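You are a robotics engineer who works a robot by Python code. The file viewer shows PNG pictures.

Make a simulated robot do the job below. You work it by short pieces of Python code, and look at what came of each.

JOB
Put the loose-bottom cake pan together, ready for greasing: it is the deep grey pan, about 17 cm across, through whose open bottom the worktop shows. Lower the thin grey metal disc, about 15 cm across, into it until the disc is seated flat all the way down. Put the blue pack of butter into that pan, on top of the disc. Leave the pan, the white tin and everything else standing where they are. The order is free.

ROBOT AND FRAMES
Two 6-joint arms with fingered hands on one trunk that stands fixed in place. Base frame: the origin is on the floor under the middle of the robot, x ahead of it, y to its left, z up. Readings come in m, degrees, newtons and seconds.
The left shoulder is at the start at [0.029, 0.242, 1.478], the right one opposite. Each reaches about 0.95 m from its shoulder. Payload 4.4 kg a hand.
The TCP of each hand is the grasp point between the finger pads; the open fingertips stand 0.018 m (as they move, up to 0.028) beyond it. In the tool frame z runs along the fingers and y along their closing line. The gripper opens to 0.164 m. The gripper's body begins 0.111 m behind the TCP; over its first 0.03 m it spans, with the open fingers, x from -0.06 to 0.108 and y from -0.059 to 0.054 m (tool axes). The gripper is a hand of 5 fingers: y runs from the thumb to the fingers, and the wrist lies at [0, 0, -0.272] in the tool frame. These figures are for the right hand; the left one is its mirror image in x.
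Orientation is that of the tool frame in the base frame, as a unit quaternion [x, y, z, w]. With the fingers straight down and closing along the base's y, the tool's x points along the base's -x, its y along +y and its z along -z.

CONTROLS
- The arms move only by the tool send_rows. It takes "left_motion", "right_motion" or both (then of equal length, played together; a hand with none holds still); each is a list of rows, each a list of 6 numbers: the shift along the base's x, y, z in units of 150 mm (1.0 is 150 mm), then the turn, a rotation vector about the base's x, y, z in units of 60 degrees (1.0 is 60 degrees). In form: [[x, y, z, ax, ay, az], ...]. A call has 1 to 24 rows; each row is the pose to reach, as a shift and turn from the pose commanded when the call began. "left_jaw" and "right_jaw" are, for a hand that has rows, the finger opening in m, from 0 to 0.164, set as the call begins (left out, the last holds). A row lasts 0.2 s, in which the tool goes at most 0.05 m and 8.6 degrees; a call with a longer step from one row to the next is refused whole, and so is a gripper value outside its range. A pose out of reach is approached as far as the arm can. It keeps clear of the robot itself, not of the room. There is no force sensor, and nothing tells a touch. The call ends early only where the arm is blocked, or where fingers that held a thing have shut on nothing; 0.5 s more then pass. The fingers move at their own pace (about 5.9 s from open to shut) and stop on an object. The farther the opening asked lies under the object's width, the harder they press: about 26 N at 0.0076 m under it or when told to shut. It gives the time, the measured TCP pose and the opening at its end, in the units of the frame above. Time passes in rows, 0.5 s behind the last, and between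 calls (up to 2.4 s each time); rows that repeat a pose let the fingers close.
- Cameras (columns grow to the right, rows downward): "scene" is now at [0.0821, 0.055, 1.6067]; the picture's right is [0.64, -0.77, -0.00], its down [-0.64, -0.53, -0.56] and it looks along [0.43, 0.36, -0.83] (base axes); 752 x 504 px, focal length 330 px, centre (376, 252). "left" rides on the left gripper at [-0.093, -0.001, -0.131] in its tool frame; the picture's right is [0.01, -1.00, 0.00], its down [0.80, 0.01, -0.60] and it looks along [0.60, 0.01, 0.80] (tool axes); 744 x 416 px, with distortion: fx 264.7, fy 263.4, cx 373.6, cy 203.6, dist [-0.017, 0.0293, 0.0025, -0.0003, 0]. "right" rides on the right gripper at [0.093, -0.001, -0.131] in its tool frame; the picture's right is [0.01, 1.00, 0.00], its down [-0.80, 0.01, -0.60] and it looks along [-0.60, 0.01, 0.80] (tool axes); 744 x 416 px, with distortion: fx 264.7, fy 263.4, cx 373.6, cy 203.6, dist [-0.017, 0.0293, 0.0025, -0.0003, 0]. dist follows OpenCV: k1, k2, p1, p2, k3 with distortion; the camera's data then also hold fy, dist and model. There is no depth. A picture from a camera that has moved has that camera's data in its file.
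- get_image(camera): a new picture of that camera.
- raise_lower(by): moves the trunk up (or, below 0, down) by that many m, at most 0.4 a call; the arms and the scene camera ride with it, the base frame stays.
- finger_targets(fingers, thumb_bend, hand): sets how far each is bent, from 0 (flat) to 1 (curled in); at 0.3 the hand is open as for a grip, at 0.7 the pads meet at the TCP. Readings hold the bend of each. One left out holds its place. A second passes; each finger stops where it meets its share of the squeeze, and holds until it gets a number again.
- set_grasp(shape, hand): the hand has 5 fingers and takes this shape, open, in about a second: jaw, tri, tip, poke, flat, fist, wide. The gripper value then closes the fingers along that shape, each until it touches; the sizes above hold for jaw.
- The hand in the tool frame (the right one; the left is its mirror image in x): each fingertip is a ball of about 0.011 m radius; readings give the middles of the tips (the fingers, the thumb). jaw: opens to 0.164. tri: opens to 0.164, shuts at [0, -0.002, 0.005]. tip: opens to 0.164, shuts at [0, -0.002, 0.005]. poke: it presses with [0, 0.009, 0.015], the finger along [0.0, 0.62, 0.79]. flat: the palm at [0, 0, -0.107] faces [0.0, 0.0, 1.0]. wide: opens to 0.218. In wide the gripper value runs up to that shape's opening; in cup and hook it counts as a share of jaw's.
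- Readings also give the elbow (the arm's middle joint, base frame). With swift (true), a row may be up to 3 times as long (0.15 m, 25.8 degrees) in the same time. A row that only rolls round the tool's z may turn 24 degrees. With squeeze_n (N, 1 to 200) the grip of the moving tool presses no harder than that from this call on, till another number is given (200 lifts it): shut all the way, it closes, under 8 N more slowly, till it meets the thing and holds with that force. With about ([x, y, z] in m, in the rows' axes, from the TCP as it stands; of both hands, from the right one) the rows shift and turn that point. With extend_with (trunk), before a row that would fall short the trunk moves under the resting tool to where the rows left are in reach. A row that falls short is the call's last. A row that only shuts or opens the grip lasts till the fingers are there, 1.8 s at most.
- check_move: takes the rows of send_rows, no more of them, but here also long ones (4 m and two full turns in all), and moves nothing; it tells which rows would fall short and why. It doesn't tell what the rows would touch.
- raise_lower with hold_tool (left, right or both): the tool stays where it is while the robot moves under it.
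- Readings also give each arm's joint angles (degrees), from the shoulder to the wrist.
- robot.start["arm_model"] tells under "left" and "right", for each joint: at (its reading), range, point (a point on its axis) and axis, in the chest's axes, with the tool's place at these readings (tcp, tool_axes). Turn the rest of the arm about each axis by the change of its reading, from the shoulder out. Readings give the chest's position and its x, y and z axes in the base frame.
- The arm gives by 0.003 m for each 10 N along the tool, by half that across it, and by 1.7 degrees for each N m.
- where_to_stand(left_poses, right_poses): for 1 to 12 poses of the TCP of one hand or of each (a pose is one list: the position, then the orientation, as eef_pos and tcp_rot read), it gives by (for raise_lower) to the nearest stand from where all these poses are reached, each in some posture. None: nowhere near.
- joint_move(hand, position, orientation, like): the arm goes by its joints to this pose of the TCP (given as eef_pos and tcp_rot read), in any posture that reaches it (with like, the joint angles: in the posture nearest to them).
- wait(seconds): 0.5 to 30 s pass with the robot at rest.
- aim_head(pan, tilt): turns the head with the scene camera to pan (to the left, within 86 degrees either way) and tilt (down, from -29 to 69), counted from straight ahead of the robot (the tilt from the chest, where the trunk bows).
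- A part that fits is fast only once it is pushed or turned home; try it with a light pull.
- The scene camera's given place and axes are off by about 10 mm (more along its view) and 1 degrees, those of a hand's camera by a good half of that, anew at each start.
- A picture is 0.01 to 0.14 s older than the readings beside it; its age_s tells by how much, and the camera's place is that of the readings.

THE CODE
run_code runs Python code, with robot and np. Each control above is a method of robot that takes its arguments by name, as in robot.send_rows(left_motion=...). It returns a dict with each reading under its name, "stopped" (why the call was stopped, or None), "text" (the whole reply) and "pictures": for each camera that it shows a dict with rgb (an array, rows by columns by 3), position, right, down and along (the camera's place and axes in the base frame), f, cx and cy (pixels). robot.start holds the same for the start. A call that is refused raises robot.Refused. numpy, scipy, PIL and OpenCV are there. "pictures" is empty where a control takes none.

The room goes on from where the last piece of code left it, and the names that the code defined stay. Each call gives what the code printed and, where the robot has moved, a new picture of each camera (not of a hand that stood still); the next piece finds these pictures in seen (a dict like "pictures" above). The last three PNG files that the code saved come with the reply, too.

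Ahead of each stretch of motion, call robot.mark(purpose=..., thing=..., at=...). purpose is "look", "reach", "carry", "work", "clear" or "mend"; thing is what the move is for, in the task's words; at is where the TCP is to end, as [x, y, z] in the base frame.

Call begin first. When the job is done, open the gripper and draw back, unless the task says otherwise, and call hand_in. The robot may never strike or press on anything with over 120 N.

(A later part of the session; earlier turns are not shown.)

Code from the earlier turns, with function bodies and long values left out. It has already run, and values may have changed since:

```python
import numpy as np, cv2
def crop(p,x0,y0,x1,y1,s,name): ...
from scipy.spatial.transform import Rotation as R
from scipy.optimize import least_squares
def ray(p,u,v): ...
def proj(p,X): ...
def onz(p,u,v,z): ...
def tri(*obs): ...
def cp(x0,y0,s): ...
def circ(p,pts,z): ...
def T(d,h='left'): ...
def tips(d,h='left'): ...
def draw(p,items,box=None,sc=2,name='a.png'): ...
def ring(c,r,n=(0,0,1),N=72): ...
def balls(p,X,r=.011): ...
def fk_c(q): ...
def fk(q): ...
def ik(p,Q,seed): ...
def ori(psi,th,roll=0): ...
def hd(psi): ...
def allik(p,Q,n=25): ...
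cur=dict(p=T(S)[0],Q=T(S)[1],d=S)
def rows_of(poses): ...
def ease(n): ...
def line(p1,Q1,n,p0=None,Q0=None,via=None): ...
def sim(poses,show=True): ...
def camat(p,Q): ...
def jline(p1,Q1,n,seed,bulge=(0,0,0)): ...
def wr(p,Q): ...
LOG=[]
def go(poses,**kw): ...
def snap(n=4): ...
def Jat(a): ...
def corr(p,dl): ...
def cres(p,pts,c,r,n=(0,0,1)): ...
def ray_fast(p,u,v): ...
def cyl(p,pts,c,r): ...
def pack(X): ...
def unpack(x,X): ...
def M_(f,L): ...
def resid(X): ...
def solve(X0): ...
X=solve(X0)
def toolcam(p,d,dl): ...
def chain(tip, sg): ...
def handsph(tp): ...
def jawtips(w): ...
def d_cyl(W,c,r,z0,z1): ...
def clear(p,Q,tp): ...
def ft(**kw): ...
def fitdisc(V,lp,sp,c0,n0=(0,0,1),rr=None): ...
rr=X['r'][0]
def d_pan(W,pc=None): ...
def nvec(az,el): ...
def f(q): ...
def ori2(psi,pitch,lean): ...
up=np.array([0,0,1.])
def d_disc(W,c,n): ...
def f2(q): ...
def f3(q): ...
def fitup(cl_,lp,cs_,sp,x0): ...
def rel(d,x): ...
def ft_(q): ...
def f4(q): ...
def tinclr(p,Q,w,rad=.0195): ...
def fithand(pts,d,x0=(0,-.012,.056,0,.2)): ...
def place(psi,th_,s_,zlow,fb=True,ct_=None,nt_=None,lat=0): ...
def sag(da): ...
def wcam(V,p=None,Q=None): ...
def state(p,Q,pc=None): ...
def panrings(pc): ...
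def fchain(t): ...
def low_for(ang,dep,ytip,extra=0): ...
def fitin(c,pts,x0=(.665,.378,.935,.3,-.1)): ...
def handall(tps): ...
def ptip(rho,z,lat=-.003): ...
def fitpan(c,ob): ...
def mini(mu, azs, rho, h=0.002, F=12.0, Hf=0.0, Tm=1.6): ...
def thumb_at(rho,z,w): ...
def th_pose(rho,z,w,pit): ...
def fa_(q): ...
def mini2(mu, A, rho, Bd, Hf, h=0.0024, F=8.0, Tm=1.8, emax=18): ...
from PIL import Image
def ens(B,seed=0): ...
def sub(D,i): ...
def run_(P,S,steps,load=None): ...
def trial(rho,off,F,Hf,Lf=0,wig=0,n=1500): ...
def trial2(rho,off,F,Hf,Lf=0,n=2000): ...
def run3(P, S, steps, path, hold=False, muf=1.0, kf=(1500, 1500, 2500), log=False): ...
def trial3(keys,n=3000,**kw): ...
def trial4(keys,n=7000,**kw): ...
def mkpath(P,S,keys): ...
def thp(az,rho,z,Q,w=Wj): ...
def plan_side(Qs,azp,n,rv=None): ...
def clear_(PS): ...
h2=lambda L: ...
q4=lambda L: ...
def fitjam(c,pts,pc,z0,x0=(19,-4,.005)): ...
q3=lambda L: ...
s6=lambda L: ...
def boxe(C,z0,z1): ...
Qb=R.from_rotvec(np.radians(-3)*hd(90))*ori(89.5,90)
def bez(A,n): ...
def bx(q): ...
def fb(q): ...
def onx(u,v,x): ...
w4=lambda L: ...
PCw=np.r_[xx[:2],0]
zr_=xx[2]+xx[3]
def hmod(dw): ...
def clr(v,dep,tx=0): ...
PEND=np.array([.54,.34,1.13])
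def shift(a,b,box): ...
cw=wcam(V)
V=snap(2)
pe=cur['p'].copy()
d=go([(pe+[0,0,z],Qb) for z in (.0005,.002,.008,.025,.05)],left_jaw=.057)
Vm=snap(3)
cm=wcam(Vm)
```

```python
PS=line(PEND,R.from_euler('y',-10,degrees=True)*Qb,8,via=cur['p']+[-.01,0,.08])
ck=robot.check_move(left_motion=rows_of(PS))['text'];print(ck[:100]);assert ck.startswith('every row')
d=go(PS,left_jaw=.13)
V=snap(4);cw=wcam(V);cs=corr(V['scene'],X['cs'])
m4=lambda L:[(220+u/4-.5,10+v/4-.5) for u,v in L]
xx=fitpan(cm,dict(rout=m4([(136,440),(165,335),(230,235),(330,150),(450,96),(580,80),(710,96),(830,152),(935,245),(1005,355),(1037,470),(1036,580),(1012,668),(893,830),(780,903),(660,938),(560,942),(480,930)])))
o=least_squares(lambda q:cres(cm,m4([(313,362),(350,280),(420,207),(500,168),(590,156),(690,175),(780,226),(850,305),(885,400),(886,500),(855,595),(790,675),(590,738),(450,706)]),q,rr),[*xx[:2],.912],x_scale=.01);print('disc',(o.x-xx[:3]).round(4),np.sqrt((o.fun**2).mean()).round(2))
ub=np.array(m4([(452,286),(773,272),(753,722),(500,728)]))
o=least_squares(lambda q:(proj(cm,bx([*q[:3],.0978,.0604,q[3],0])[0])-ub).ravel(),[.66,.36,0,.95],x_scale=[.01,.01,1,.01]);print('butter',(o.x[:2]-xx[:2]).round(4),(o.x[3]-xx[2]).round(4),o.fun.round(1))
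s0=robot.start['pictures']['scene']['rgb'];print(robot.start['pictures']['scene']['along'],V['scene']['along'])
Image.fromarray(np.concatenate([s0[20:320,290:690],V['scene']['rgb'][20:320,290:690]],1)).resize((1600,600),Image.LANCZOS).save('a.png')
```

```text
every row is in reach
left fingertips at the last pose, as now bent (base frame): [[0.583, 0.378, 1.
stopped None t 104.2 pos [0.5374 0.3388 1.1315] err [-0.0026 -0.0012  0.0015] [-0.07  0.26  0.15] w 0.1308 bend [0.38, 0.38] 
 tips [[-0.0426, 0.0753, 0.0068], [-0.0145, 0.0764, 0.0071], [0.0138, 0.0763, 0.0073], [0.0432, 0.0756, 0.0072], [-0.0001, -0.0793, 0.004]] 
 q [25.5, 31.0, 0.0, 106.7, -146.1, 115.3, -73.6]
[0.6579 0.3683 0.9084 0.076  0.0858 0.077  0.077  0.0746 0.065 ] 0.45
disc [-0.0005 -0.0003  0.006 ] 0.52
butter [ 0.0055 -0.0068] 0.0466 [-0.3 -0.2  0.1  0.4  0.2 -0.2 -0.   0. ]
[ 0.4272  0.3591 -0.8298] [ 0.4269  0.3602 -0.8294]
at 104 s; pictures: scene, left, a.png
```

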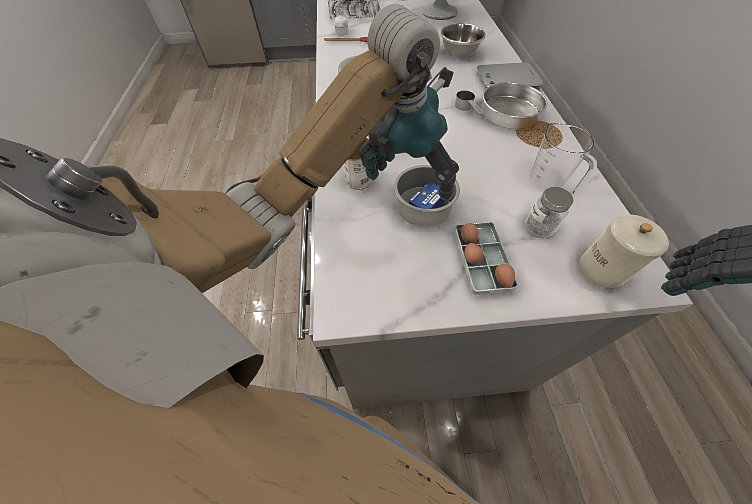

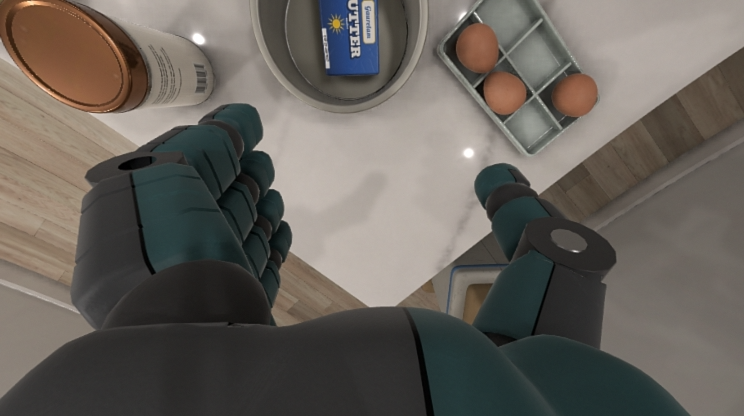

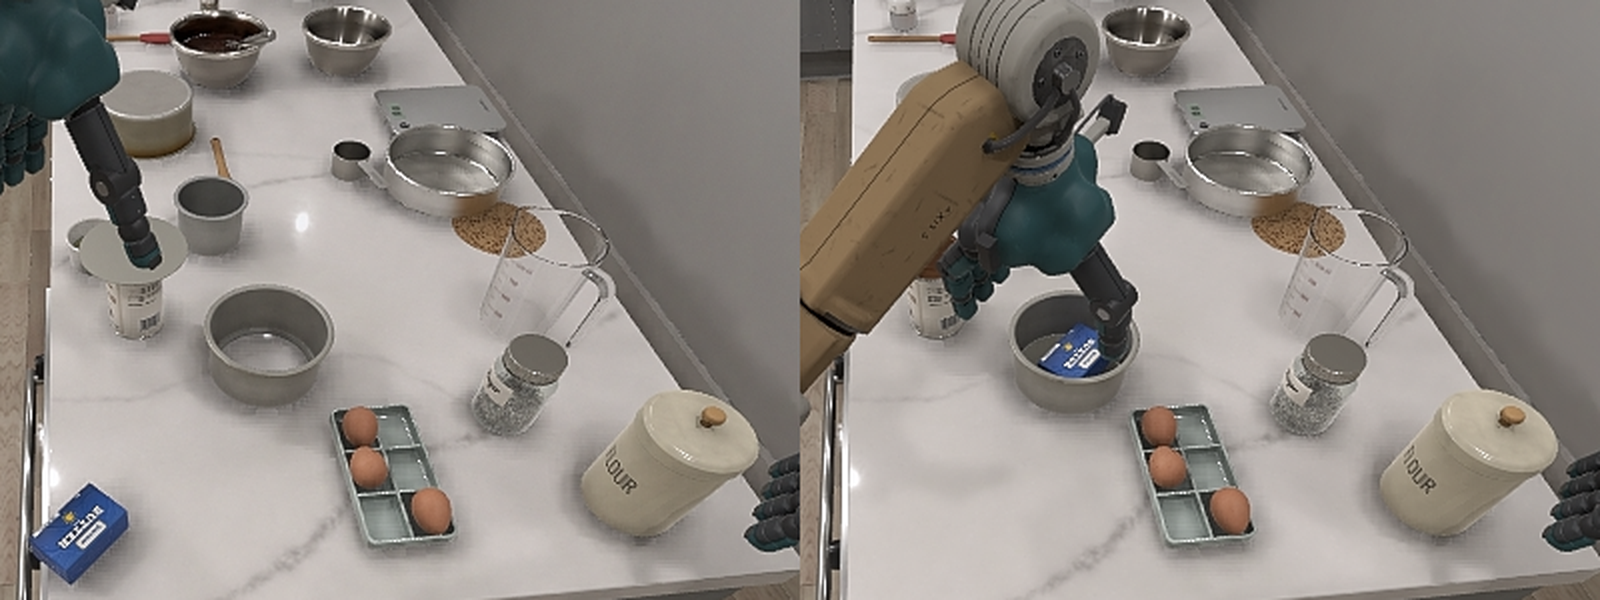

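```python
crop(V['left'],240,0,440,125,7,'a.png')
Image.fromarray(np.concatenate([s0[125:240,335:470],V['scene']['rgb'][125:240,335:470]],1)).resize((1620,690),Image.LANCZOS).save('b.png')
print(np.hypot(.6579-.665,.3683-.382))
```

```text
0.015430489298787632
at 104 s; pictures: a.png, b.png
```

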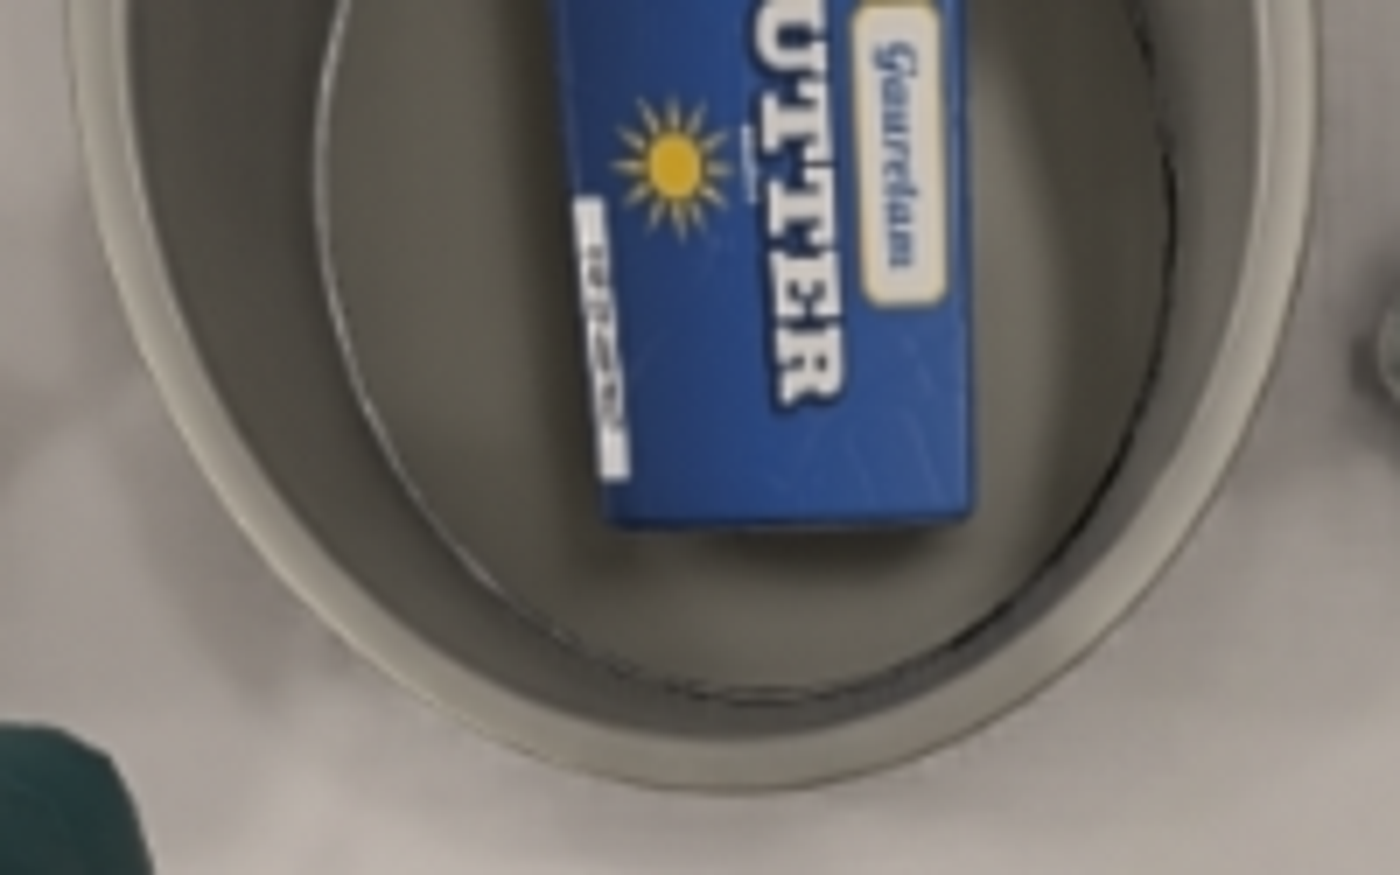

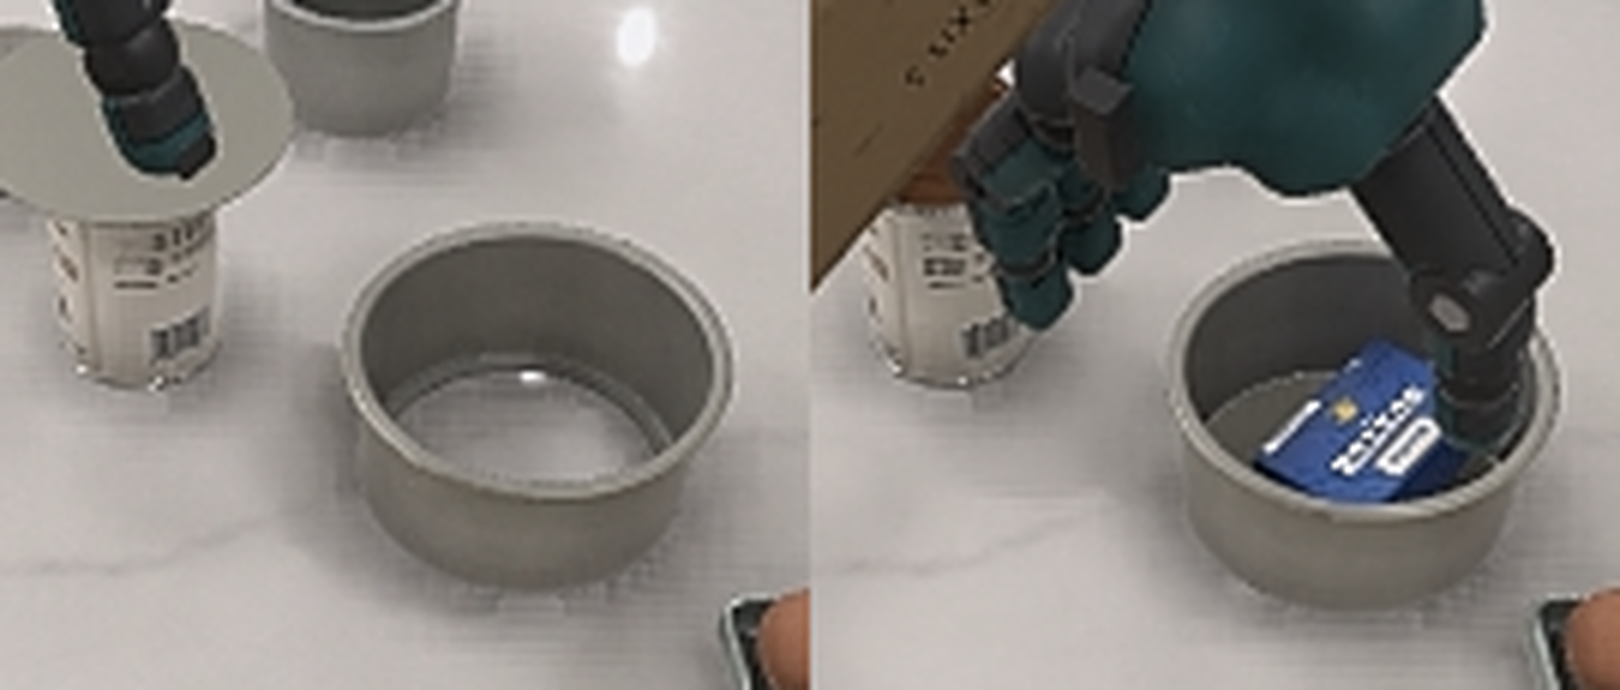

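Request:
hand_in()

```text
Handed in.
```

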